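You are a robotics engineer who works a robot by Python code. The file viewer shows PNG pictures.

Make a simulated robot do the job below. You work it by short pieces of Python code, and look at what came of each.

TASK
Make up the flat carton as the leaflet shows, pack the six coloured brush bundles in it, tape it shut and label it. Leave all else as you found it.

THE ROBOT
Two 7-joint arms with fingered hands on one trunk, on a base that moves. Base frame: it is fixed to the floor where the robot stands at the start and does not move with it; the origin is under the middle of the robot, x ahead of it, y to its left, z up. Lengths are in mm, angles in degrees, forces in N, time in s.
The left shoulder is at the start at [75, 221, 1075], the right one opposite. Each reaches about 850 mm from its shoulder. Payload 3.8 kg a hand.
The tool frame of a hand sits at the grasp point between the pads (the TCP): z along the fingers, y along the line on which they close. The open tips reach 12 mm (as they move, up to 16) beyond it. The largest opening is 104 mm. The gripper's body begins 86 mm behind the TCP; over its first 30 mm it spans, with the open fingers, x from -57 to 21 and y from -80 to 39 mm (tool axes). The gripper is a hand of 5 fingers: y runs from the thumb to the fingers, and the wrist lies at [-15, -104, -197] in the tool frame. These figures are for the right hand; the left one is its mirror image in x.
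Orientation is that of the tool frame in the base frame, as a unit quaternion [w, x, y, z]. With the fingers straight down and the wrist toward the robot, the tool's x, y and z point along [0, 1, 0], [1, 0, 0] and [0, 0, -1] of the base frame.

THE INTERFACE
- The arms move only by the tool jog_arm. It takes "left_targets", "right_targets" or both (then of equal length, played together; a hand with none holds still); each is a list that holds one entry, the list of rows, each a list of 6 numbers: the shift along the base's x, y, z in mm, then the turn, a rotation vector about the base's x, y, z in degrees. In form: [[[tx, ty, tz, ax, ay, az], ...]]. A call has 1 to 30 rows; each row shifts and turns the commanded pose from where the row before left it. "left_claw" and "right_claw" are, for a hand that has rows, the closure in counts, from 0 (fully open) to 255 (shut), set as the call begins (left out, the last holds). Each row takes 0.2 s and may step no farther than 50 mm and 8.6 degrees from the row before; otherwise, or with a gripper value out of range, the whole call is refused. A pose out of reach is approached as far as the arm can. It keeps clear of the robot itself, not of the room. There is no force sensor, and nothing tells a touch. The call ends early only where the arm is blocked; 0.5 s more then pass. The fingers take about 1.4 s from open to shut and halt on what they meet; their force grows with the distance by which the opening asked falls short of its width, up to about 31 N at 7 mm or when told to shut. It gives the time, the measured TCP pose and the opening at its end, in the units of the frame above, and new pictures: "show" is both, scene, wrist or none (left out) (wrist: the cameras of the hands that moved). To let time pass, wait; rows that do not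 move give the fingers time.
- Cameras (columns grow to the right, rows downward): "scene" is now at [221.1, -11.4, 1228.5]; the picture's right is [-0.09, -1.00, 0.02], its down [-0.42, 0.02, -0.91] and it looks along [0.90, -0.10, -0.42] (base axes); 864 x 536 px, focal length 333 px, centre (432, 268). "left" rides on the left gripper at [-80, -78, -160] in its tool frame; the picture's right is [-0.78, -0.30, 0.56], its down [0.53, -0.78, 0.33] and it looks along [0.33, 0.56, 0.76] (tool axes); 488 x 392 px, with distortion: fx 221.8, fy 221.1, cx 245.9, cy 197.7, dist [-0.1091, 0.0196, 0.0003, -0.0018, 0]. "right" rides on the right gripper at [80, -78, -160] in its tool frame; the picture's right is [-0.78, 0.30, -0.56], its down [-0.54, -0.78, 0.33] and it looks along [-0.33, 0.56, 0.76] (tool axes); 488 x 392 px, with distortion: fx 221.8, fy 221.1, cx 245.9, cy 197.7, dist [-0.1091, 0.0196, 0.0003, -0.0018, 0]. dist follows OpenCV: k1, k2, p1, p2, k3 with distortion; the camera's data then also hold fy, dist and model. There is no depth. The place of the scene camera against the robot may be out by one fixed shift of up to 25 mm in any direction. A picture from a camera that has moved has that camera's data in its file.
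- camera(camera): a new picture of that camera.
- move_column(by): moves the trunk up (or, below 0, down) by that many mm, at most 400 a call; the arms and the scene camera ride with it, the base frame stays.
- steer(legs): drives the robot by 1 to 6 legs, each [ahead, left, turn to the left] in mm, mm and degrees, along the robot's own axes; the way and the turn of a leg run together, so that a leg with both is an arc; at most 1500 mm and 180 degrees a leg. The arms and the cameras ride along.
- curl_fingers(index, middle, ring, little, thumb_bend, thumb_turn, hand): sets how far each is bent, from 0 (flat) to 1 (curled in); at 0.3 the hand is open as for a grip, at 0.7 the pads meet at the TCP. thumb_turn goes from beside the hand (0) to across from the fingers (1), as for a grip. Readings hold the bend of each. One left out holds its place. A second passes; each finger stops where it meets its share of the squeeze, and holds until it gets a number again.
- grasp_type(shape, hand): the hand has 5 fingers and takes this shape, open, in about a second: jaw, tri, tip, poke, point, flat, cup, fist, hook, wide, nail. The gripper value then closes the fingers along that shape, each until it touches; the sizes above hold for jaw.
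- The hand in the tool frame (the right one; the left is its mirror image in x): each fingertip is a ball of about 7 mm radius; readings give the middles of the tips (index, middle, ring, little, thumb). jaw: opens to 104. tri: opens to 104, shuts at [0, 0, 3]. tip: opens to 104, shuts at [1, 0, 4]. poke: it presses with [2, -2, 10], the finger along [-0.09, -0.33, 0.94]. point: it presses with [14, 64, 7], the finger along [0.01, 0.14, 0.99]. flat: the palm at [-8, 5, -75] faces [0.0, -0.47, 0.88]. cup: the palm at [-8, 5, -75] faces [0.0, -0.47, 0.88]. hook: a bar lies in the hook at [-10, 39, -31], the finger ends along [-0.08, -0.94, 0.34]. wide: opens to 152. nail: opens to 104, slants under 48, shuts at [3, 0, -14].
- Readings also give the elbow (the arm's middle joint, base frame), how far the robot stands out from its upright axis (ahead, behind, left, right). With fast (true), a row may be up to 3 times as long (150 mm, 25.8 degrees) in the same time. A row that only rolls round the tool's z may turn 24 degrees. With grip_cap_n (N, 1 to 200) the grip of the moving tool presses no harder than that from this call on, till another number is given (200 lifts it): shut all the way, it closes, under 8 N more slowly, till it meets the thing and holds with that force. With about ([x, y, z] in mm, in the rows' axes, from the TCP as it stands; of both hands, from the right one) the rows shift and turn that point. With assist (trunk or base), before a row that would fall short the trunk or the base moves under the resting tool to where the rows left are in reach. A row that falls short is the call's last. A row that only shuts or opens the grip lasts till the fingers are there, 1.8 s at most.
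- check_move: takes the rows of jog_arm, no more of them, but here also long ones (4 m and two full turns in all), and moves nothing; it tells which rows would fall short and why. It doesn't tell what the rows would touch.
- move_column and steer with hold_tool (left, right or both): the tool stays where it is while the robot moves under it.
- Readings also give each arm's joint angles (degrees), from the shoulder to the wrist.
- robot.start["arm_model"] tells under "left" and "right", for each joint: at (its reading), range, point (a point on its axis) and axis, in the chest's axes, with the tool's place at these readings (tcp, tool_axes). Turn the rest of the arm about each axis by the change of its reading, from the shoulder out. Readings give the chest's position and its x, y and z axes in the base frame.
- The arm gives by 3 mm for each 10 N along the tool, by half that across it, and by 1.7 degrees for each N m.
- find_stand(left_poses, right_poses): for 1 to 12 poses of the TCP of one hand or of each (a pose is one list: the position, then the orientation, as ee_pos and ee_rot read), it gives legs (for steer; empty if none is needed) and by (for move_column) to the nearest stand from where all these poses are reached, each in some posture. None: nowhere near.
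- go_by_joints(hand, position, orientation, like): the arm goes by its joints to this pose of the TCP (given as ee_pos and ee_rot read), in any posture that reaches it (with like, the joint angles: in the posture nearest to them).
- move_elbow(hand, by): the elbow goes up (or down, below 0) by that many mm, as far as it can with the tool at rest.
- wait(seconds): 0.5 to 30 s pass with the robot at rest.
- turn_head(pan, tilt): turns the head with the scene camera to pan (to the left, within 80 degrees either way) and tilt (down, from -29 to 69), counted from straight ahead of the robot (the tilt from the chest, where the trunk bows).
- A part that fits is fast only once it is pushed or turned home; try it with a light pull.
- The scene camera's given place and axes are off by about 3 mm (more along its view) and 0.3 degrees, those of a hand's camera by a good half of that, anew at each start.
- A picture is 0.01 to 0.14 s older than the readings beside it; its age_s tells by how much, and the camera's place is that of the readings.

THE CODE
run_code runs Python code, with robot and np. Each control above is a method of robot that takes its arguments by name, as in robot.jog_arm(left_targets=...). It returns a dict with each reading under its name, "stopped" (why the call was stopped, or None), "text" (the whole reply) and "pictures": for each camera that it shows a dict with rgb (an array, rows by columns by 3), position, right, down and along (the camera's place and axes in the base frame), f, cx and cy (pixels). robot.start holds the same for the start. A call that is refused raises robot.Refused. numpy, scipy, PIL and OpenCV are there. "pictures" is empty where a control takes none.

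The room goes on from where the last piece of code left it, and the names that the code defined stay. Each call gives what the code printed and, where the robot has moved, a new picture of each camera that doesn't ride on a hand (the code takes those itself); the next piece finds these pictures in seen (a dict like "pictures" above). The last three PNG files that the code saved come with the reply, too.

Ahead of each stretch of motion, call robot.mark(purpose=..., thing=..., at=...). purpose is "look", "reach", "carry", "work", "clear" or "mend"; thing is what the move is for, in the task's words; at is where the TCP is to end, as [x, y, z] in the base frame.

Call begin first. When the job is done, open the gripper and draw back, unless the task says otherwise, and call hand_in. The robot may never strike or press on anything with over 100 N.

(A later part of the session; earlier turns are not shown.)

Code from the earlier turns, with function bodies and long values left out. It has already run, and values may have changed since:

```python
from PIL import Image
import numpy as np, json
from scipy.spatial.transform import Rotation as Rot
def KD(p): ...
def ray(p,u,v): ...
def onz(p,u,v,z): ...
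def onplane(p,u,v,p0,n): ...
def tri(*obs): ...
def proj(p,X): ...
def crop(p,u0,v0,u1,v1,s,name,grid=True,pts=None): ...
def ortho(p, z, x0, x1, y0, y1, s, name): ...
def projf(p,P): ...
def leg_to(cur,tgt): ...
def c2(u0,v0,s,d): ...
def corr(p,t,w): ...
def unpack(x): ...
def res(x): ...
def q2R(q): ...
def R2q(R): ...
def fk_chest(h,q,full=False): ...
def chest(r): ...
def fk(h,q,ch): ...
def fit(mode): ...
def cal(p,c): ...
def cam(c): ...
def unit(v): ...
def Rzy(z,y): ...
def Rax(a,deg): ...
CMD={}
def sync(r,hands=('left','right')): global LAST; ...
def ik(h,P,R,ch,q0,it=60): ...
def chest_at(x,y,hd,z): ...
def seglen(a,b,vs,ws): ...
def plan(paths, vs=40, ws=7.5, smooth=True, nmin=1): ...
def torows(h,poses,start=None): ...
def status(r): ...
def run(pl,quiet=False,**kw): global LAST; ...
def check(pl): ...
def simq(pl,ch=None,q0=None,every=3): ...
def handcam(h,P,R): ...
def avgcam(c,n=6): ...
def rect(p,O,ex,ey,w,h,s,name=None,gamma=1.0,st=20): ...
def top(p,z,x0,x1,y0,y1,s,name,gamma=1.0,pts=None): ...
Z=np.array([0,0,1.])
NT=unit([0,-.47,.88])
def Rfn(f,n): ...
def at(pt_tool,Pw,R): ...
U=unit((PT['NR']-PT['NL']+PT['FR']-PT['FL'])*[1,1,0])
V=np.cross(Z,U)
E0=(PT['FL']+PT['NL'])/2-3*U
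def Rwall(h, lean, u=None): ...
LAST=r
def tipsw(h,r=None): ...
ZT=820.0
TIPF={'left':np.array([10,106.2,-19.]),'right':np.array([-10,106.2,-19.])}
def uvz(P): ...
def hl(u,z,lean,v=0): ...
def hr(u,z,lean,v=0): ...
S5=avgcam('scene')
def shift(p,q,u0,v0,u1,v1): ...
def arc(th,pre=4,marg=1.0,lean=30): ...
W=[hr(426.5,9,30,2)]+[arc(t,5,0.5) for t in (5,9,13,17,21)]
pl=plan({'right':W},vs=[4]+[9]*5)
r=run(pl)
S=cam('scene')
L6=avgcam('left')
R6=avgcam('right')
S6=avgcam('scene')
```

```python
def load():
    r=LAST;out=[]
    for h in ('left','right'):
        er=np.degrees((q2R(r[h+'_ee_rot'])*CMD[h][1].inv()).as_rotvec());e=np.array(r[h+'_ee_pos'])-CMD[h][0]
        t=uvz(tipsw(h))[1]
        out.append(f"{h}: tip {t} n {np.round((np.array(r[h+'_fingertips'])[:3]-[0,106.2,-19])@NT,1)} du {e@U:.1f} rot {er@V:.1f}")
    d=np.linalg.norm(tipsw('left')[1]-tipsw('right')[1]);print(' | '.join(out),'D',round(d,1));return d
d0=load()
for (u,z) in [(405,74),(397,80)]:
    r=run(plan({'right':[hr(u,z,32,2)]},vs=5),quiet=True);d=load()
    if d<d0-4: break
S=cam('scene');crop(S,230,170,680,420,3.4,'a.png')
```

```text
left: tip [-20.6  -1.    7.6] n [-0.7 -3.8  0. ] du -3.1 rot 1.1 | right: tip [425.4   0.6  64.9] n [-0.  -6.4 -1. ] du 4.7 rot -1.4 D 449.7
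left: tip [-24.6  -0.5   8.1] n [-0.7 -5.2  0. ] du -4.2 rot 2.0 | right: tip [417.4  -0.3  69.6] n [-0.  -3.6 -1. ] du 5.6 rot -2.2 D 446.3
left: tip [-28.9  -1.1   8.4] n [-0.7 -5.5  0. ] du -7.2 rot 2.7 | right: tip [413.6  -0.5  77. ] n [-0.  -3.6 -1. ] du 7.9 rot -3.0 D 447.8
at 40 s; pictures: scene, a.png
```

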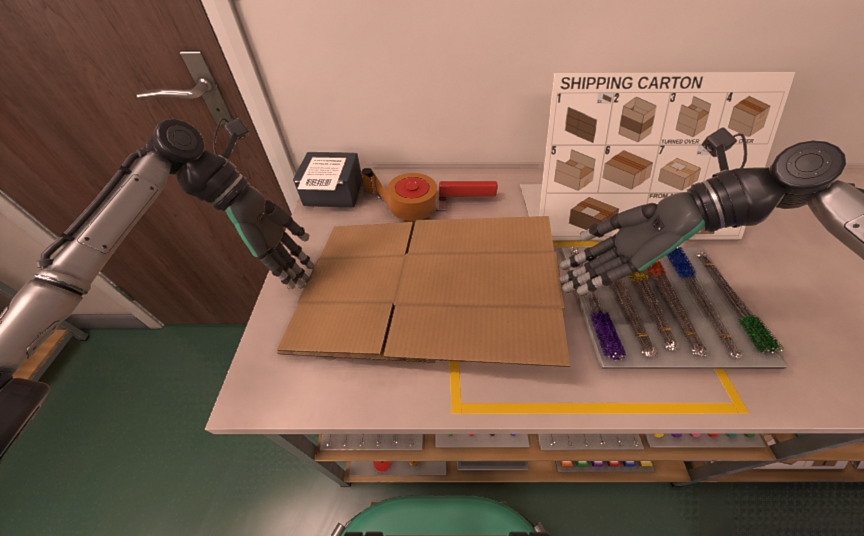

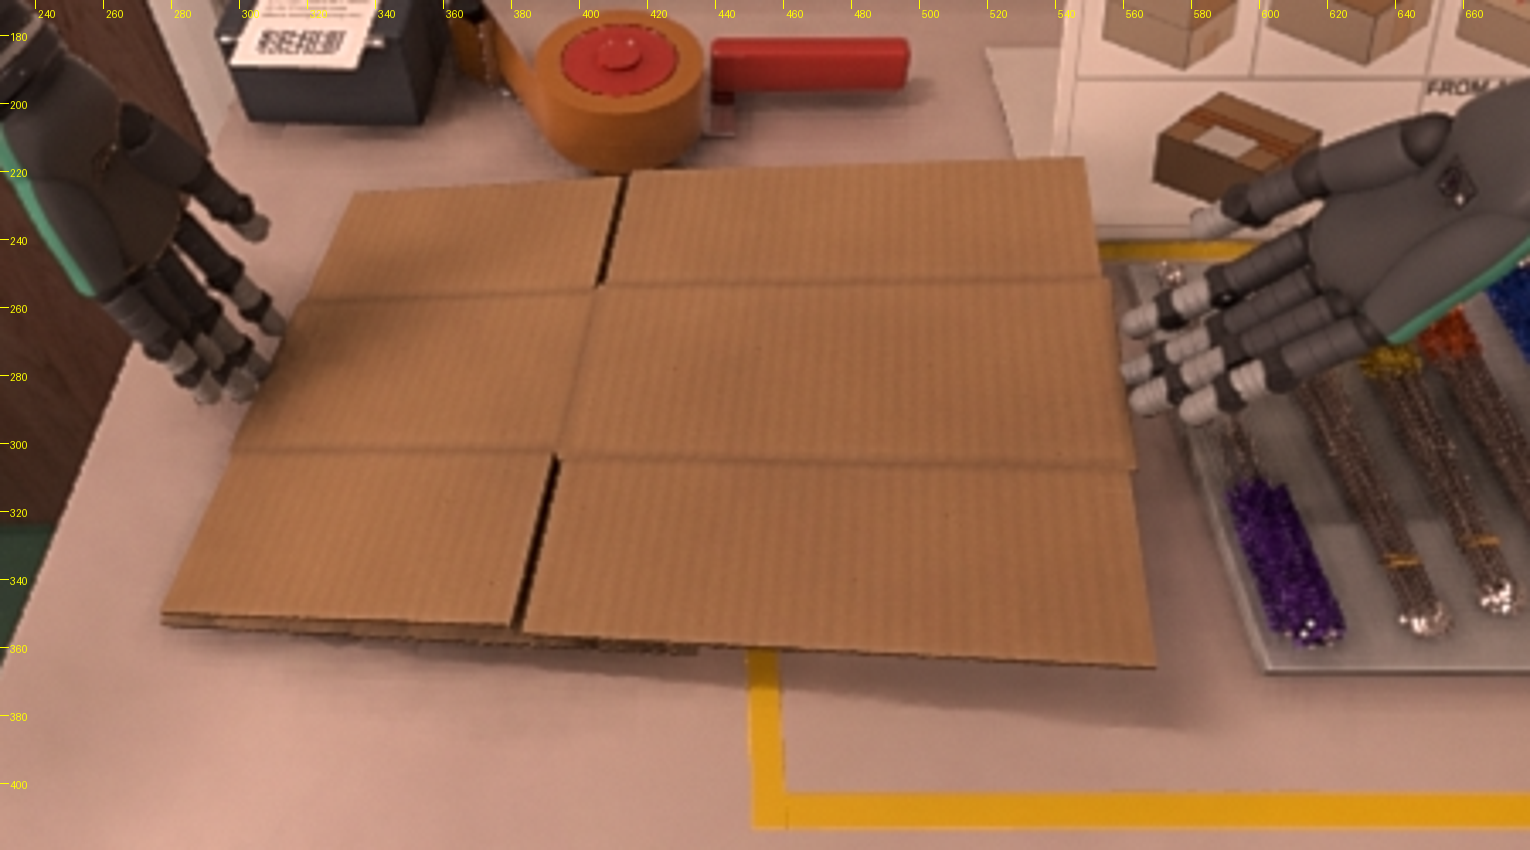

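```python
S7=avgcam('scene');R7=avgcam('right');L7=avgcam('left')
def stack(ims,name):
    W=max(i.width for i in ims);H=sum(i.height for i in ims);o=Image.new('RGB',(W,H));y=0
    for i in ims: o.paste(i,(0,y));y+=i.height
    o.save(name)
ims=[]
for p in (S5,S6,S7):
    crop(p,270,340,470,385,7.5,'t.png');ims.append(Image.open('t.png').copy())
stack(ims,'a.png')
crop(R7,130,30,330,220,6,'b.png',pts=tipsw('right'))
crop(L7,130,20,420,300,4,'c.png',pts=tipsw('left'))
```

```text
at 40 s; pictures: a.png, b.png, c.png
```

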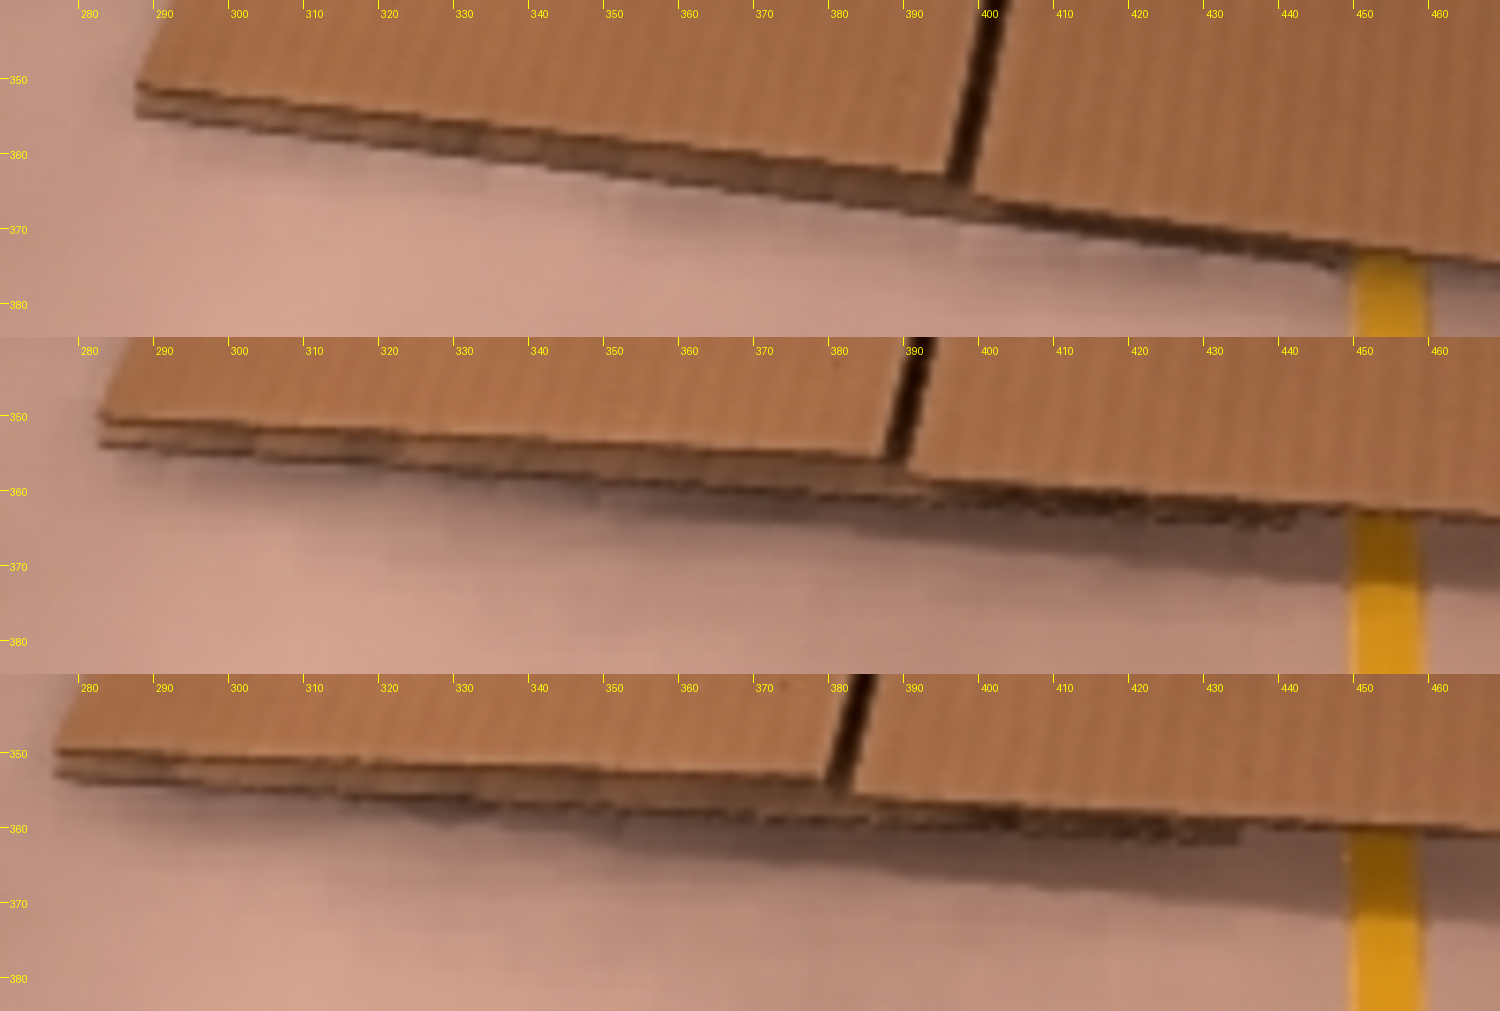

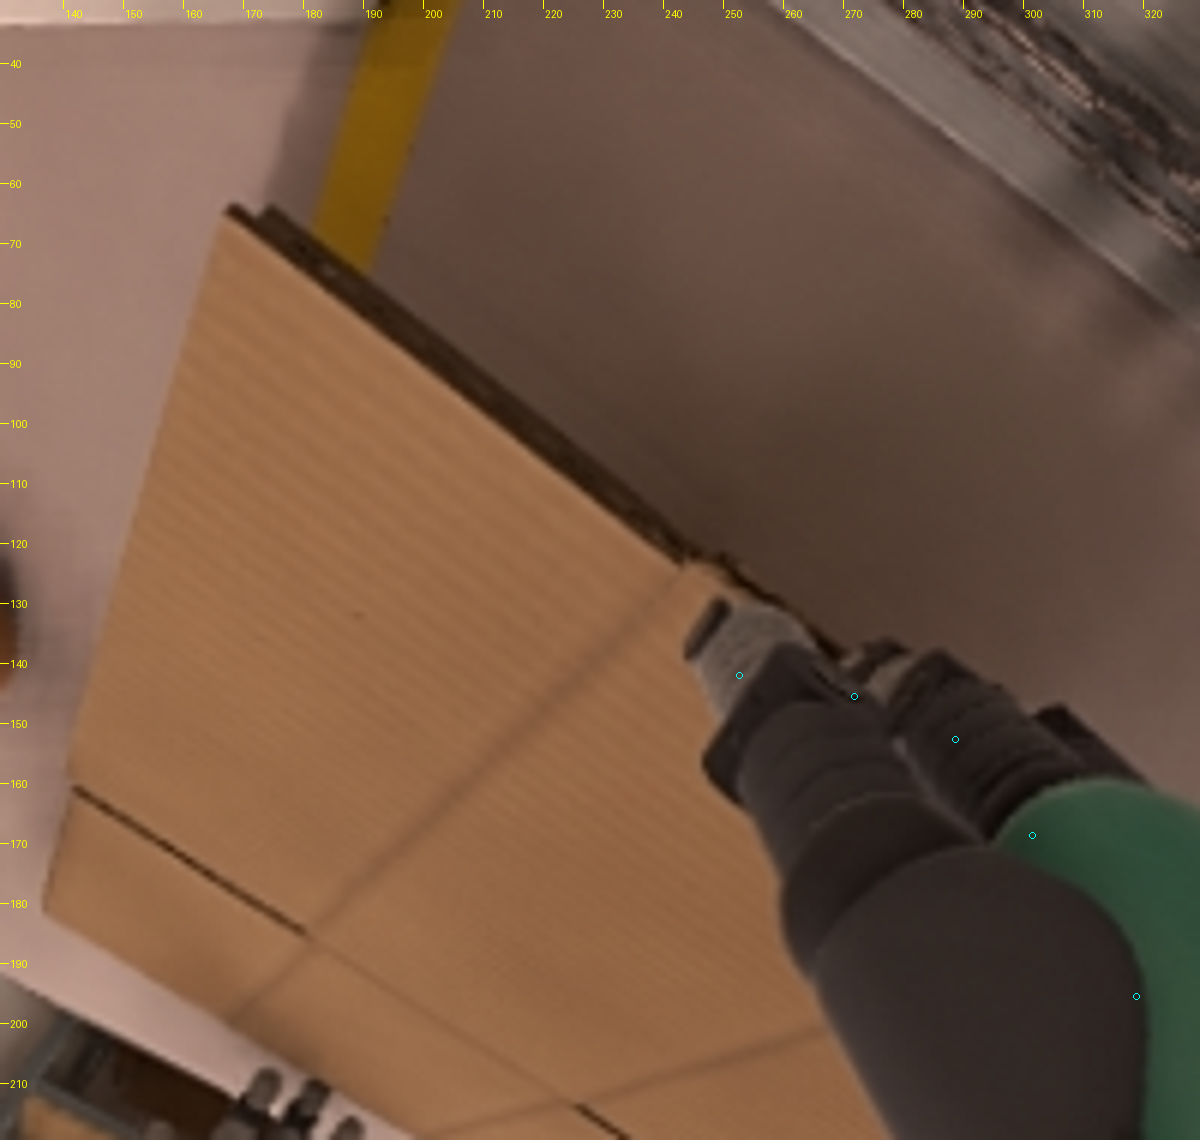

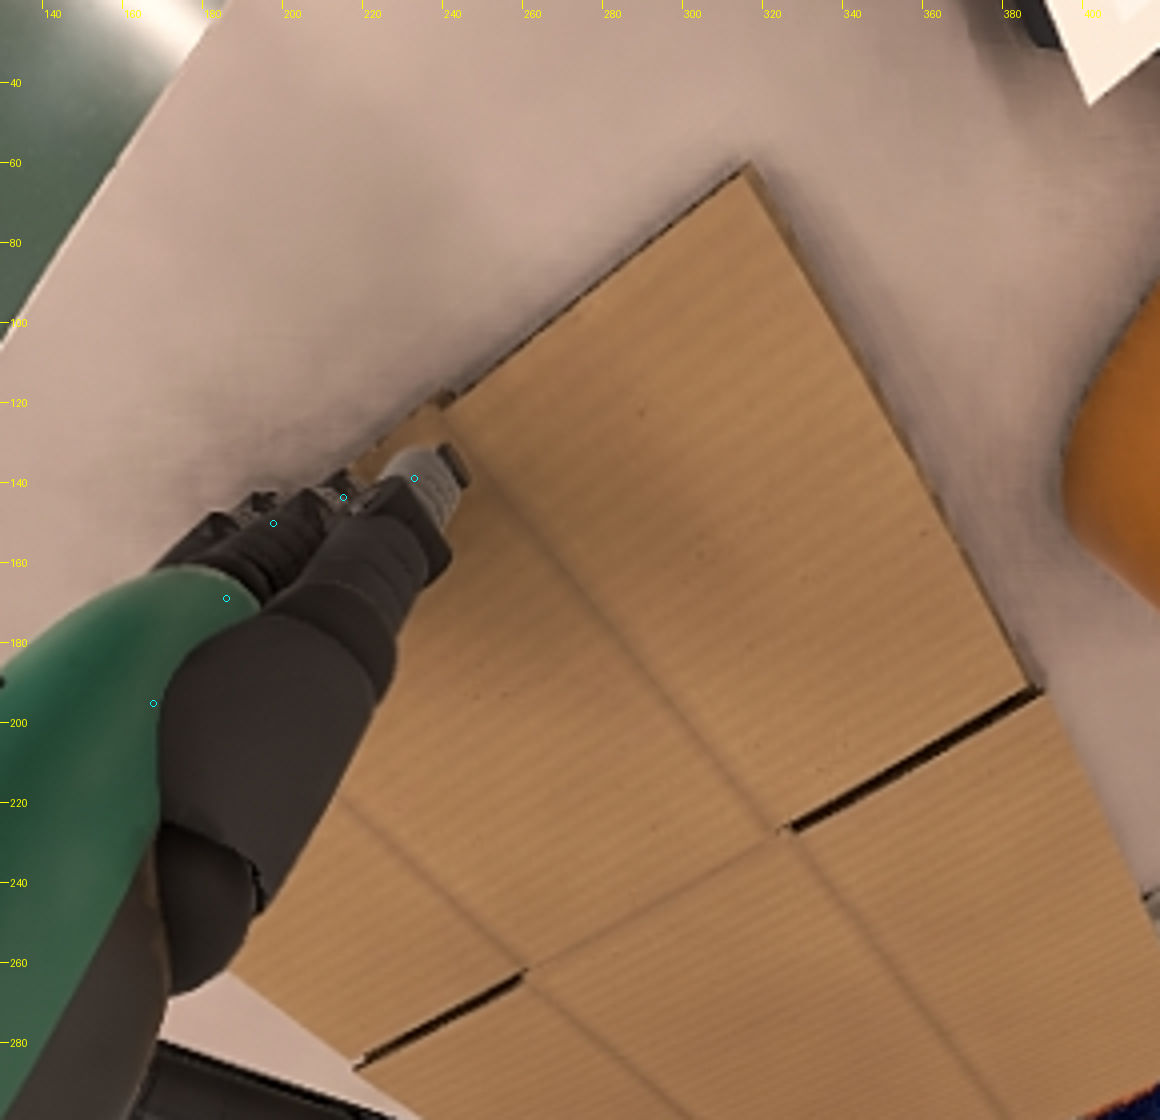

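```python
robot.mark(purpose="mend",thing="flat carton",at=[1100,45,935])
pl=plan({'right':[hr(414,62,31,2),hr(424,32,30,2),hr(429,10,30,2),hr(445,11,28,2),hr(447,45,26,2)]},vs=[14,14,12,10,25],smooth=False)
r=run(pl);load()
S8=avgcam('scene',3);R8=avgcam('right',3);L8=avgcam('left',3)
crop(S8,270,210,590,400,5,'a.png')
```

```text
t 42.4 stopped: None
  left [705.7 105.4 924. ] err [-1.  -0.5 -2.3] [-0.1  0.2 -0. ] w 0.0 bend [0.0, 0.06, 0.0, 0.01, 0.7, 0.0] q [ 42  40 -26  80  85 -96 102] elb [ 485. -204. 1034.]
  right [1090.    44.6  969.4] err [-0.6 -2.6 -1. ] [ 0.  -0.2  0. ] w 0.3 bend [0.0, 0.02, 0.0, 0.02, 0.7, 0.0] q [ 20  62 -18 103 110 -72 111] elb [1354. -321. 1067.]
left: tip [-5.  -1.8 12.6] n [-0.7  9.1  0. ] du -0.9 rot 0.1 | right: tip [444.2  -0.7  46.9] n [-0.   3.9 -1. ] du -0.2 rot -0.2 D 450.5
at 42 s; pictures: scene, a.png
```

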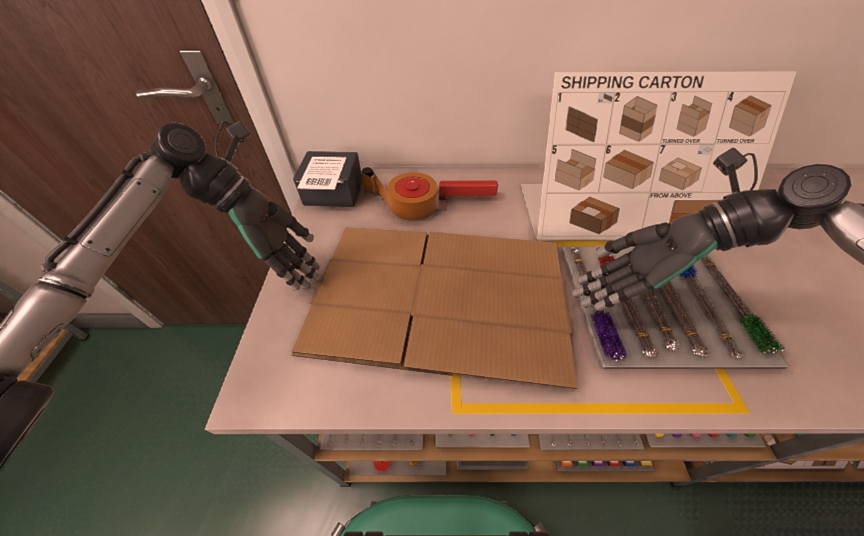

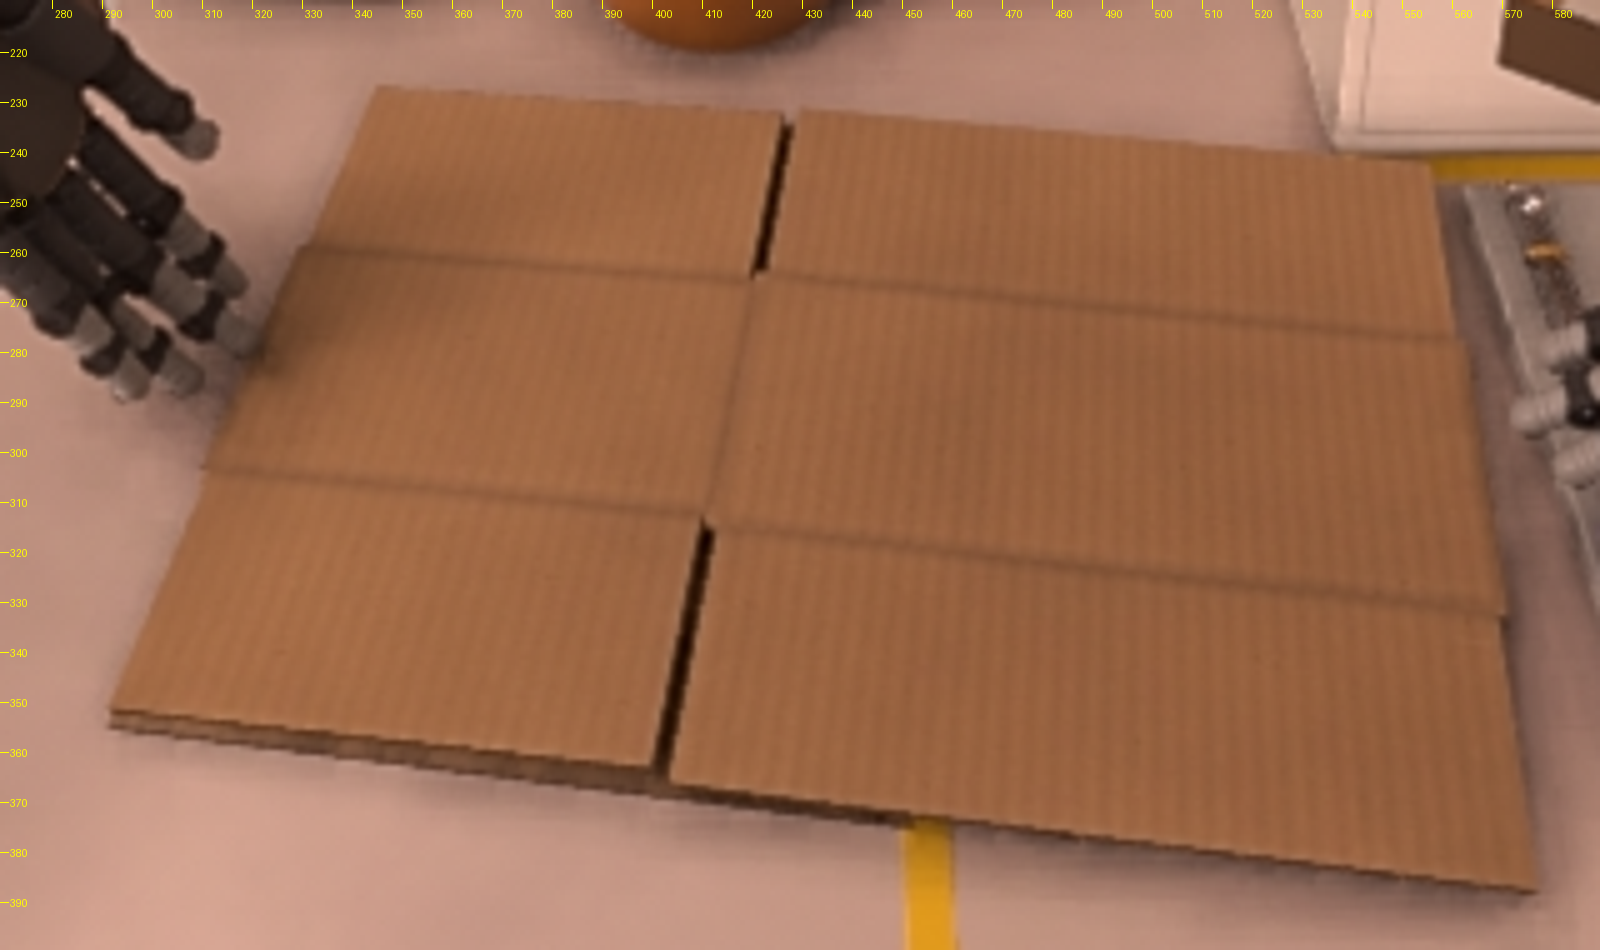

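```python
o=c2(270,210,5,dict(NLt=(111,708),NLb=(110,728),T1c=(653,767),T2c=(671,782),NR=(1538,890),nsi=(708,527),rnn=(1507,615),rfn=(1467,342),FL=(378,87),FR=(1432,165),lnn=(201,467)))
for k,z in dict(NLt=826,NLb=821,T1c=833,T2c=833,NR=833,nsi=833,rnn=833,rfn=833,FL=826,FR=833,lnn=826).items(): print(k,uvz(onz(S8,*o[k],z)))
def W_(u,v,z): return E0+u*U+v*V+z*Z
def Rflat(pitch,yaw,v=None):
    # flat hand, palm down, fingers pitched down, heading v turned by yaw (left positive)
    hd=Rax(Z,yaw).apply(V if v is None else v);a=np.radians(pitch)
    return Rfn(hd*np.cos(a)-Z*np.sin(a),-Z*np.cos(a)-hd*np.sin(a))
def Rjaw(tilt,yaw=0,v=None):
    hd=Rax(Z,yaw).apply(V if v is None else v);a=np.radians(tilt)
    return Rzy(-Z*np.cos(a)+hd*np.sin(a),hd*np.cos(a)+Z*np.sin(a))
TH={'right':np.array([0,-59.,2.2]),'left':np.array([0,-59.,2.2])}
pl=plan({'left':[at(TIPF['left'],W_(-15,-15,55),Rwall('left',12)*Rot.identity()),at(TIPF['left'],W_(90,-120,45),Rflat(45,-25))],
         'right':[hr(430,110,26,-20),at(TH['right'],W_(335,-175,70),Rjaw(25))]})
check(pl);simq(pl)
```

```text
NLt [[   3.2 -141.4    6. ]]
NLb [[   3.  -145.9    1. ]]
T1c [[ 176.4 -141.6   13. ]]
T2c [[ 182.7 -145.6   13. ]]
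NR [[ 435.6 -145.4   13. ]]
nsi [[178.7 -56.3  13. ]]
rnn [[438.8 -55.6  13. ]]
rfn [[439.5  56.9  13. ]]
FL [[  2.9 143.5   6. ]]
FR [[436.5 146.9  13. ]]
lnn [[ -1.6 -50.8   6. ]]
20 rows; left hand would fall short: row 20 (row 20: joint 4 at its end (1 is at the shoulder); short by 12.0 mm and 3.0 degrees; the last pose is in reach with the trunk moved by 50.0 mm; with assist the robot looks for a place from which the rows are in reach)
right hand would fall short: row 12, 13, 14, 15, 16, 17, 18, 19, 20 (row 12: joint 4 at its end (1 is at the shoulder); short by 3.0 mm and 2.0 degrees; the last pose is in reach with the trunk moved by 50.0 mm; with assist the robot looks for a place from which the rows are in reach)
left fingertips at the last pose, as now bent (base frame): [[754.0, -49.0, 872.0], [733.0, -37.0, 859.0], [717.0, -24.0, 870.0], [687.0, -28.0, 887.0], [759.0, -91.0, 904.0]]
right fingertips at the last pose, as now bent (base frame): [[981.0, 5.0, 978.0], [1006.0, 11.0, 974.0], [1025.0, 0.0, 979.0], [1043.0, -29.0, 976.0], [947.0, -35.0, 982.0]]
left 0 [ 42  42 -24  85  87 -99 105] 0.0 elb [ 475. -205. 1040.]
left 3 [  42   45  -25   91   86 -102   95] 0.0 elb [ 464. -210. 1048.]
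left 6 [  42   48  -26   98   84 -102   80] 0.0 elb [ 454. -218. 1054.]
left 9 [  39   52  -27  107   81 -101   66] 0.0 elb [ 440. -232. 1060.]
left 12 [ 35  57 -28 118  77 -96  54] 0.0 elb [ 423. -255. 1068.]
left 15 [ 27  65 -28 131  71 -88  42] 0.0 elb [ 402. -286. 1085.]
left 18 [ 12  72 -26 142  59 -76  31] 2.6 elb [ 384. -321. 1106.]
left 19 [ -2  59 -14 142  51 -84  17] 14.5 elb [ 411. -353. 1044.]
right 0 [ 21  65 -15 108 112 -73 118] 0.0 elb [1363. -321. 1086.]
right 3 [ 26  68 -17 119 103 -75 120] 0.0 elb [1369. -317. 1105.]
right 6 [ 34  67 -23 129  88 -80 120] 0.0 elb [1367. -301. 1109.]
right 9 [ 42  63 -32 139  71 -89 119] 0.0 elb [1356. -277. 1102.]
right 11 [  39   50  -31  142   54 -104  110] 9.0 elb [1318. -251. 1054.]
right 12 [  36   40  -31  142   42 -113  101] 17.8 elb [1281. -241. 1017.]
right 13 [  42   42  -41  142   39 -113  101] 25.6 elb [1283. -226. 1032.]
right 14 [  49   42  -52  142   34 -113  102] 32.0 elb [1284. -210. 1049.]
right 15 [  57   42  -65  142   29 -113  105] 36.5 elb [1282. -191. 1069.]
right 16 [  67   41  -81  142   24 -113  110] 38.1 elb [1276. -170. 1094.]
right 17 [  78   38  -99  142   19 -113  117] 35.9 elb [1263. -147. 1125.]
right 18 [  88   32 -117  142   16 -113  126] 29.2 elb [1239. -124. 1159.]
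right 19 [  96   24 -131  142   14 -113  134] 17.9 elb [1206. -105. 1190.]
at 42 s; pictures: scene
```

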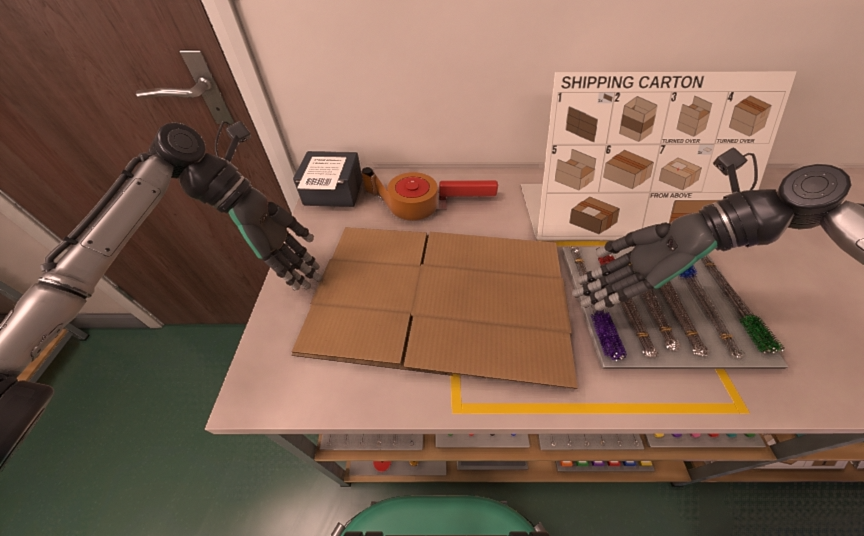

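```python
robot.mark(purpose="reach",thing="flat carton",at=[985,-40,860])
r=robot.move_column(by=75);print(r['stopped'],r['chest position'])
r=robot.steer(legs=[[-125,0,0]]);print(r['stopped'],r['robot x, y, heading'])
r=robot.grasp_type(shape='jaw',hand='right')
sync(r);status(r)
pl=plan({'left':[at(TIPF['left'],W_(90,-120,40),Rflat(45,-25))],
         'right':[at(TH['right'],W_(335,-172,45),Rjaw(25))]})
check(pl);simq(pl)
```

```text
None [877.4, -427.8, 1283.4]
None [876.6, -527.4, 88.5]
t 46.5 stopped: None
  left [702.6 -16.3 998. ] err [0. 0. 0.] [0. 0. 0.] w 0.0 bend [0.0, 0.0, 0.0, 0.02, 0.7, 0.0] q [  39   33  -20   75   77 -101   98] elb [ 512. -328. 1098.]
  right [1088.6  -76.3 1042.9] err [0. 0. 0.] [0. 0. 0.] w 97.6 bend [0.29, 0.29, 0.25, 0.23, 0.32, 0.91] q [ 19  56 -17  98 105 -77 111] elb [1335. -445. 1127.]
18 rows; every row is in reach
left fingertips at the last pose, as now bent (base frame): [[755.0, -51.0, 869.0], [740.0, -32.0, 860.0], [719.0, -26.0, 867.0], [688.0, -30.0, 883.0], [761.0, -93.0, 901.0]]
right fingertips at the last pose, as now bent (base frame): [[985.0, -16.0, 916.0], [1002.0, -17.0, 916.0], [1019.0, -18.0, 920.0], [1033.0, -33.0, 936.0], [969.0, -118.0, 866.0]]
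left 0 [  39   33  -21   74   75 -101   92] 0.0 elb [ 509. -327. 1102.]
left 3 [  40   35  -26   77   72 -100   74] 0.0 elb [ 504. -329. 1104.]
left 6 [ 38  37 -30  82  68 -96  58] 0.0 elb [ 497. -337. 1103.]
left 9 [ 36  40 -34  89  64 -92  44] 0.0 elb [ 486. -350. 1101.]
left 12 [ 32  43 -37  97  59 -85  31] 0.0 elb [ 471. -368. 1101.]
left 15 [ 28  48 -41 106  53 -77  18] 0.0 elb [ 454. -389. 1104.]
left 17 [ 24  52 -43 111  49 -70  11] 0.0 elb [ 441. -405. 1109.]
right 0 [ 21  55 -19  99 100 -77 109] 0.0 elb [1335. -439. 1128.]
right 3 [ 26  55 -27 105  83 -76 104] 0.0 elb [1331. -425. 1131.]
right 6 [ 30  53 -35 111  64 -75 101] 0.0 elb [1325. -413. 1129.]
right 9 [ 32  51 -44 116  42 -76  99] 0.0 elb [1313. -402. 1121.]
right 12 [ 34  47 -56 119  18 -77  95] 0.0 elb [1296. -393. 1107.]
right 15 [ 34  42 -67 117  -6 -77  91] 0.0 elb [1277. -387. 1091.]
right 17 [ 34  39 -75 113 -21 -76  89] 0.0 elb [1263. -385. 1081.]
at 47 s; pictures: scene
```

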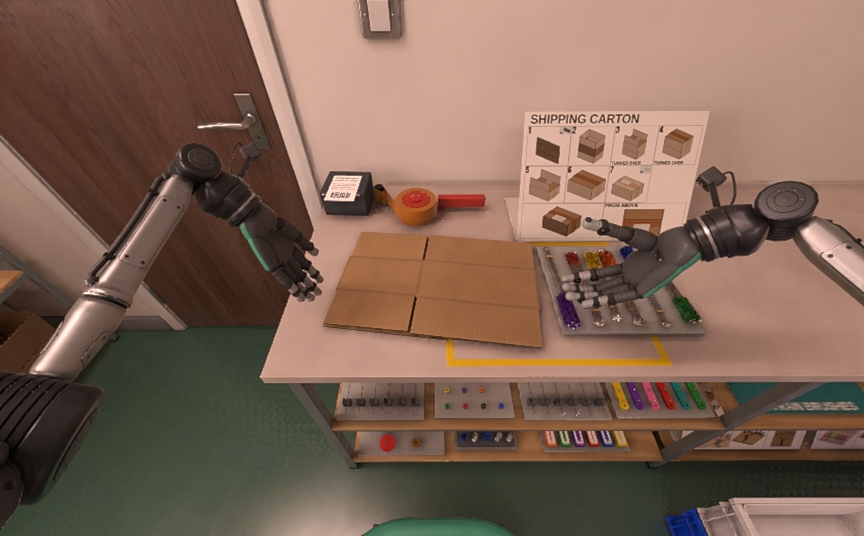

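```python
def lowz(pl):
    for h in pl:
        T=np.array(LAST[h+'_fingertips']);print(h,'lowest tip z per row',np.round([(R.apply(T)+P)[:,2].min()-ZT for P,R in pl[h]]).astype(int))
lowz(pl)
r=run(pl)
print(uvz(tipsw('left')),uvz(tipsw('right')))
R9=avgcam('right',3);L9=avgcam('left',3)
crop(R9,0,0,488,392,3,'a.png',pts=np.vstack([tipsw('right'),[W_(436.5,-145.5,13),W_(183,-145.5,13),W_(335,-145.5,13)]]))
```

```text
left lowest tip z per row [77 72 67 64 61 58 56 54 53 52 51 50 48 47 46 44 42 40]
right lowest tip z per row [146 138 130 123 118 114 110 107 105 104 103 103 103 102  87  73  60  47]
t 51.0 stopped: None
  left [ 689.7 -126.4  872.8] err [ 1.3 -0.9  0.1] [-0.3 -0.1 -0.3] w 0.0 bend [0.0, 0.0, 0.0, 0.02, 0.7, 0.0] q [ 24  51 -42 111  49 -71  10] elb [ 442. -407. 1106.]
  right [981.9 -69.8 891.8] err [-0.2 -1.  -0.1] [-0.1 -0.1  0.3] w 101.0 bend [0.31, 0.3, 0.3, 0.3, 0.3, 0.97] q [ 34  40 -75 113 -21 -76  89] elb [1264. -387. 1080.]
[[ 108.9 -136.7   47.8]
 [  90.8 -121.6   39.6]
 [  68.9 -117.    45.9]
 [  39.4 -126.9   63.2]
 [ 120.7 -176.8   81.4]] [[ 328.7  -65.9   94.9]
 [ 345.5  -65.2   93.9]
 [ 361.3  -65.1   97.6]
 [ 378.2  -77.1  112.9]
 [ 334.8 -173.8   45. ]]
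at 51 s; pictures: scene, a.png
```

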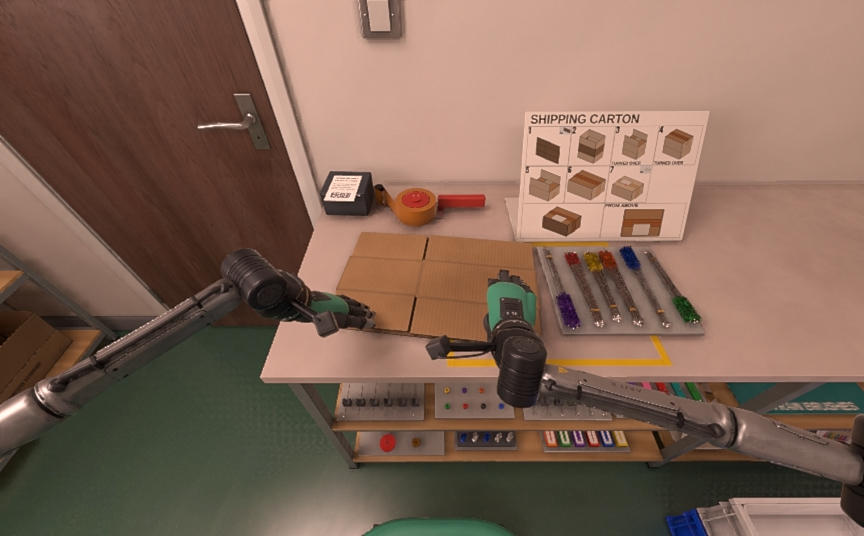

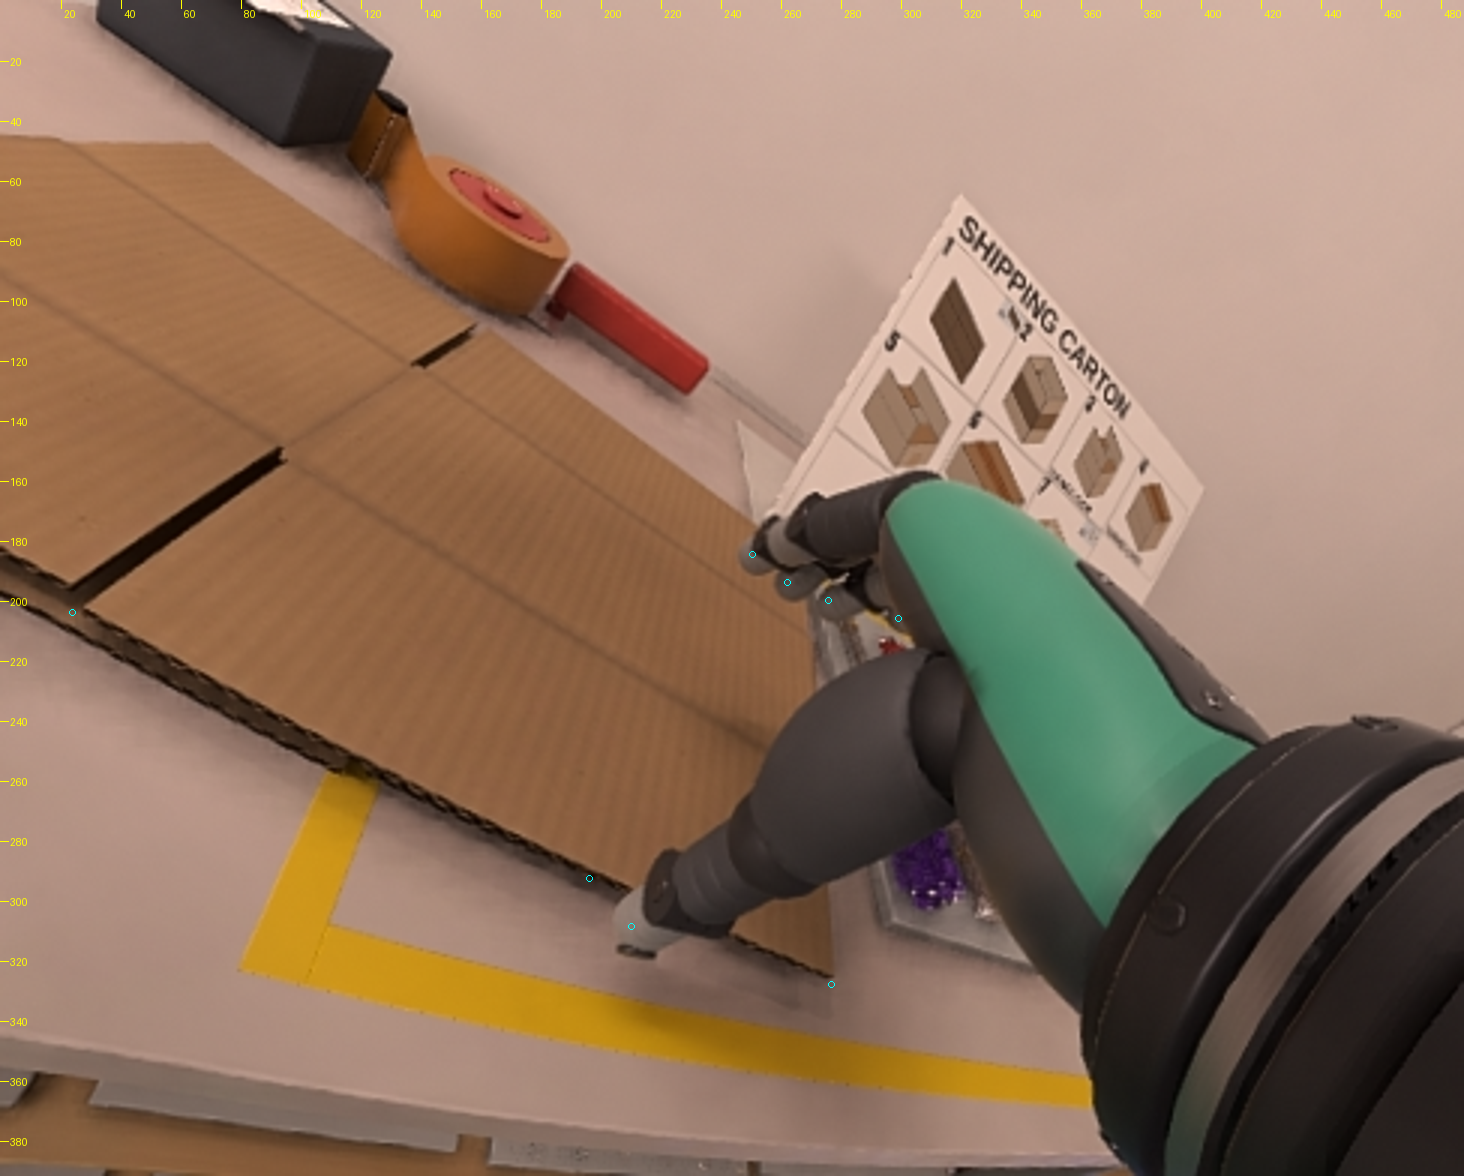

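```python
def thumb(u,v,z,tilt,yaw): return at(TH['right'],W_(u,v,z),Rjaw(tilt,yaw))
def ltip(u,v,z,pitch,yaw): return at(TIPF['left'],W_(u,v,z),Rflat(pitch,yaw))
robot.mark(purpose="work",thing="flat carton",at=[905,-30,858])
pl=plan({'left':[ltip(138,-118,22,42,-33),ltip(138,-118,3,42,-33)],'right':[thumb(280,-162,16,27,15),thumb(278,-154,8.3,27,15)]},vs=[25,8])
c=check(pl);lowz(pl)
if 'fall short' not in c['text']:
    r=run(pl)
    print(uvz(tipsw('left')),uvz(tipsw('right')))
    R9=avgcam('right',3)
    crop(R9,40,150,340,360,5,'a.png',pts=np.vstack([tipsw('right'),[W_(436.5,-145.5,13),W_(183,-145.5,13),W_(278,-145.5,13)]]))
```

```text
6 rows; every row is in reach
left fingertips at the last pose, as now bent (base frame): [[800.0, -58.0, 831.0], [788.0, -38.0, 823.0], [768.0, -28.0, 830.0], [736.0, -29.0, 845.0], [799.0, -102.0, 862.0]]
right fingertips at the last pose, as now bent (base frame): [[903.0, 8.0, 883.0], [920.0, 11.0, 882.0], [936.0, 12.0, 885.0], [953.0, 2.0, 901.0], [921.0, -96.0, 829.0]]
left lowest tip z per row [35 29 24 17 10  3]
right lowest tip z per row [34 25 18 13 10  8]
t 52.7 stopped: None
  left [ 726.3 -123.   834.9] err [3.2 0.3 4.8] [ 1.6 -0.9 -0.1] w 0.0 bend [0.0, 0.0, 0.0, 0.02, 0.7, 0.0] q [ 22  46 -46 107  45 -62   3] elb [ 462. -407. 1084.]
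  right [913.8 -43.  857.1] err [-1.2 -0.3  0.1] [ 0.1 -0.  -0. ] w 101.0 bend [0.31, 0.3, 0.3, 0.3, 0.3, 0.97] q [ 37  32 -80 100 -25 -59  88] elb [1232. -364. 1071.]
[[ 155.6 -135.7   18.6]
 [ 143.4 -113.4   16. ]
 [ 118.8 -110.6   17.2]
 [  87.5 -117.7   32.8]
 [ 160.7 -179.6   49. ]] [[ 243.8  -54.4   62.3]
 [ 259.9  -49.4   61.3]
 [ 275.2  -45.4   65. ]
 [ 294.8  -53.2   79.8]
 [ 276.6 -155.2    8.3]]
at 53 s; pictures: scene, a.png
```

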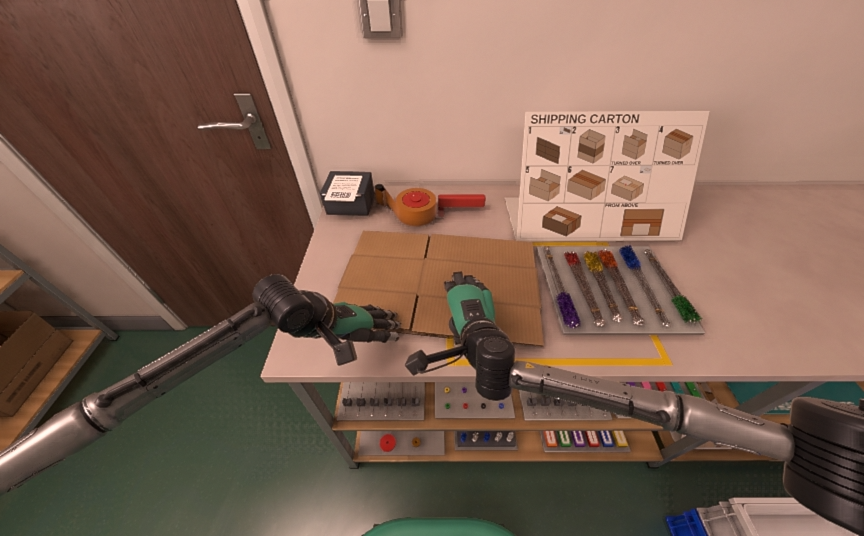

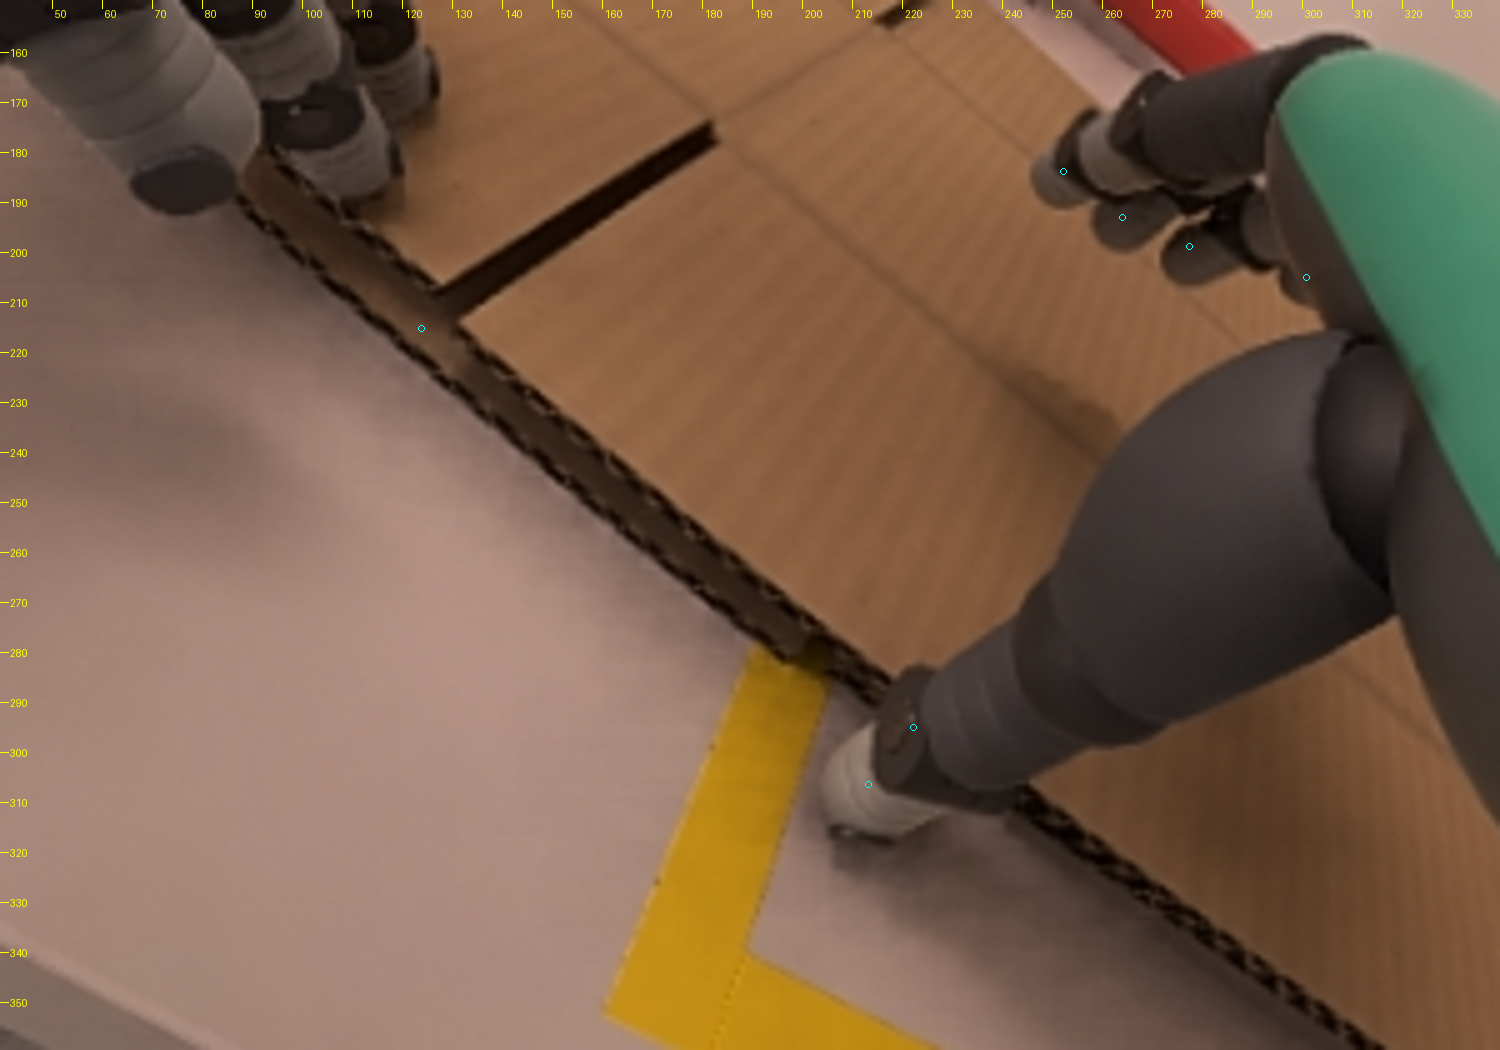

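```python
S9=avgcam('scene');L9=avgcam('left');R9=avgcam('right')
crop(S9,370,280,560,360,8,'a.png',pts=tipsw('left'))
crop(L9,180,90,488,392,4.5,'b.png',pts=np.vstack([tipsw('left'),tipsw('right')]))
crop(R9,200,220,420,392,6,'c.png')
```

```text
at 53 s; pictures: a.png, b.png, c.png
```

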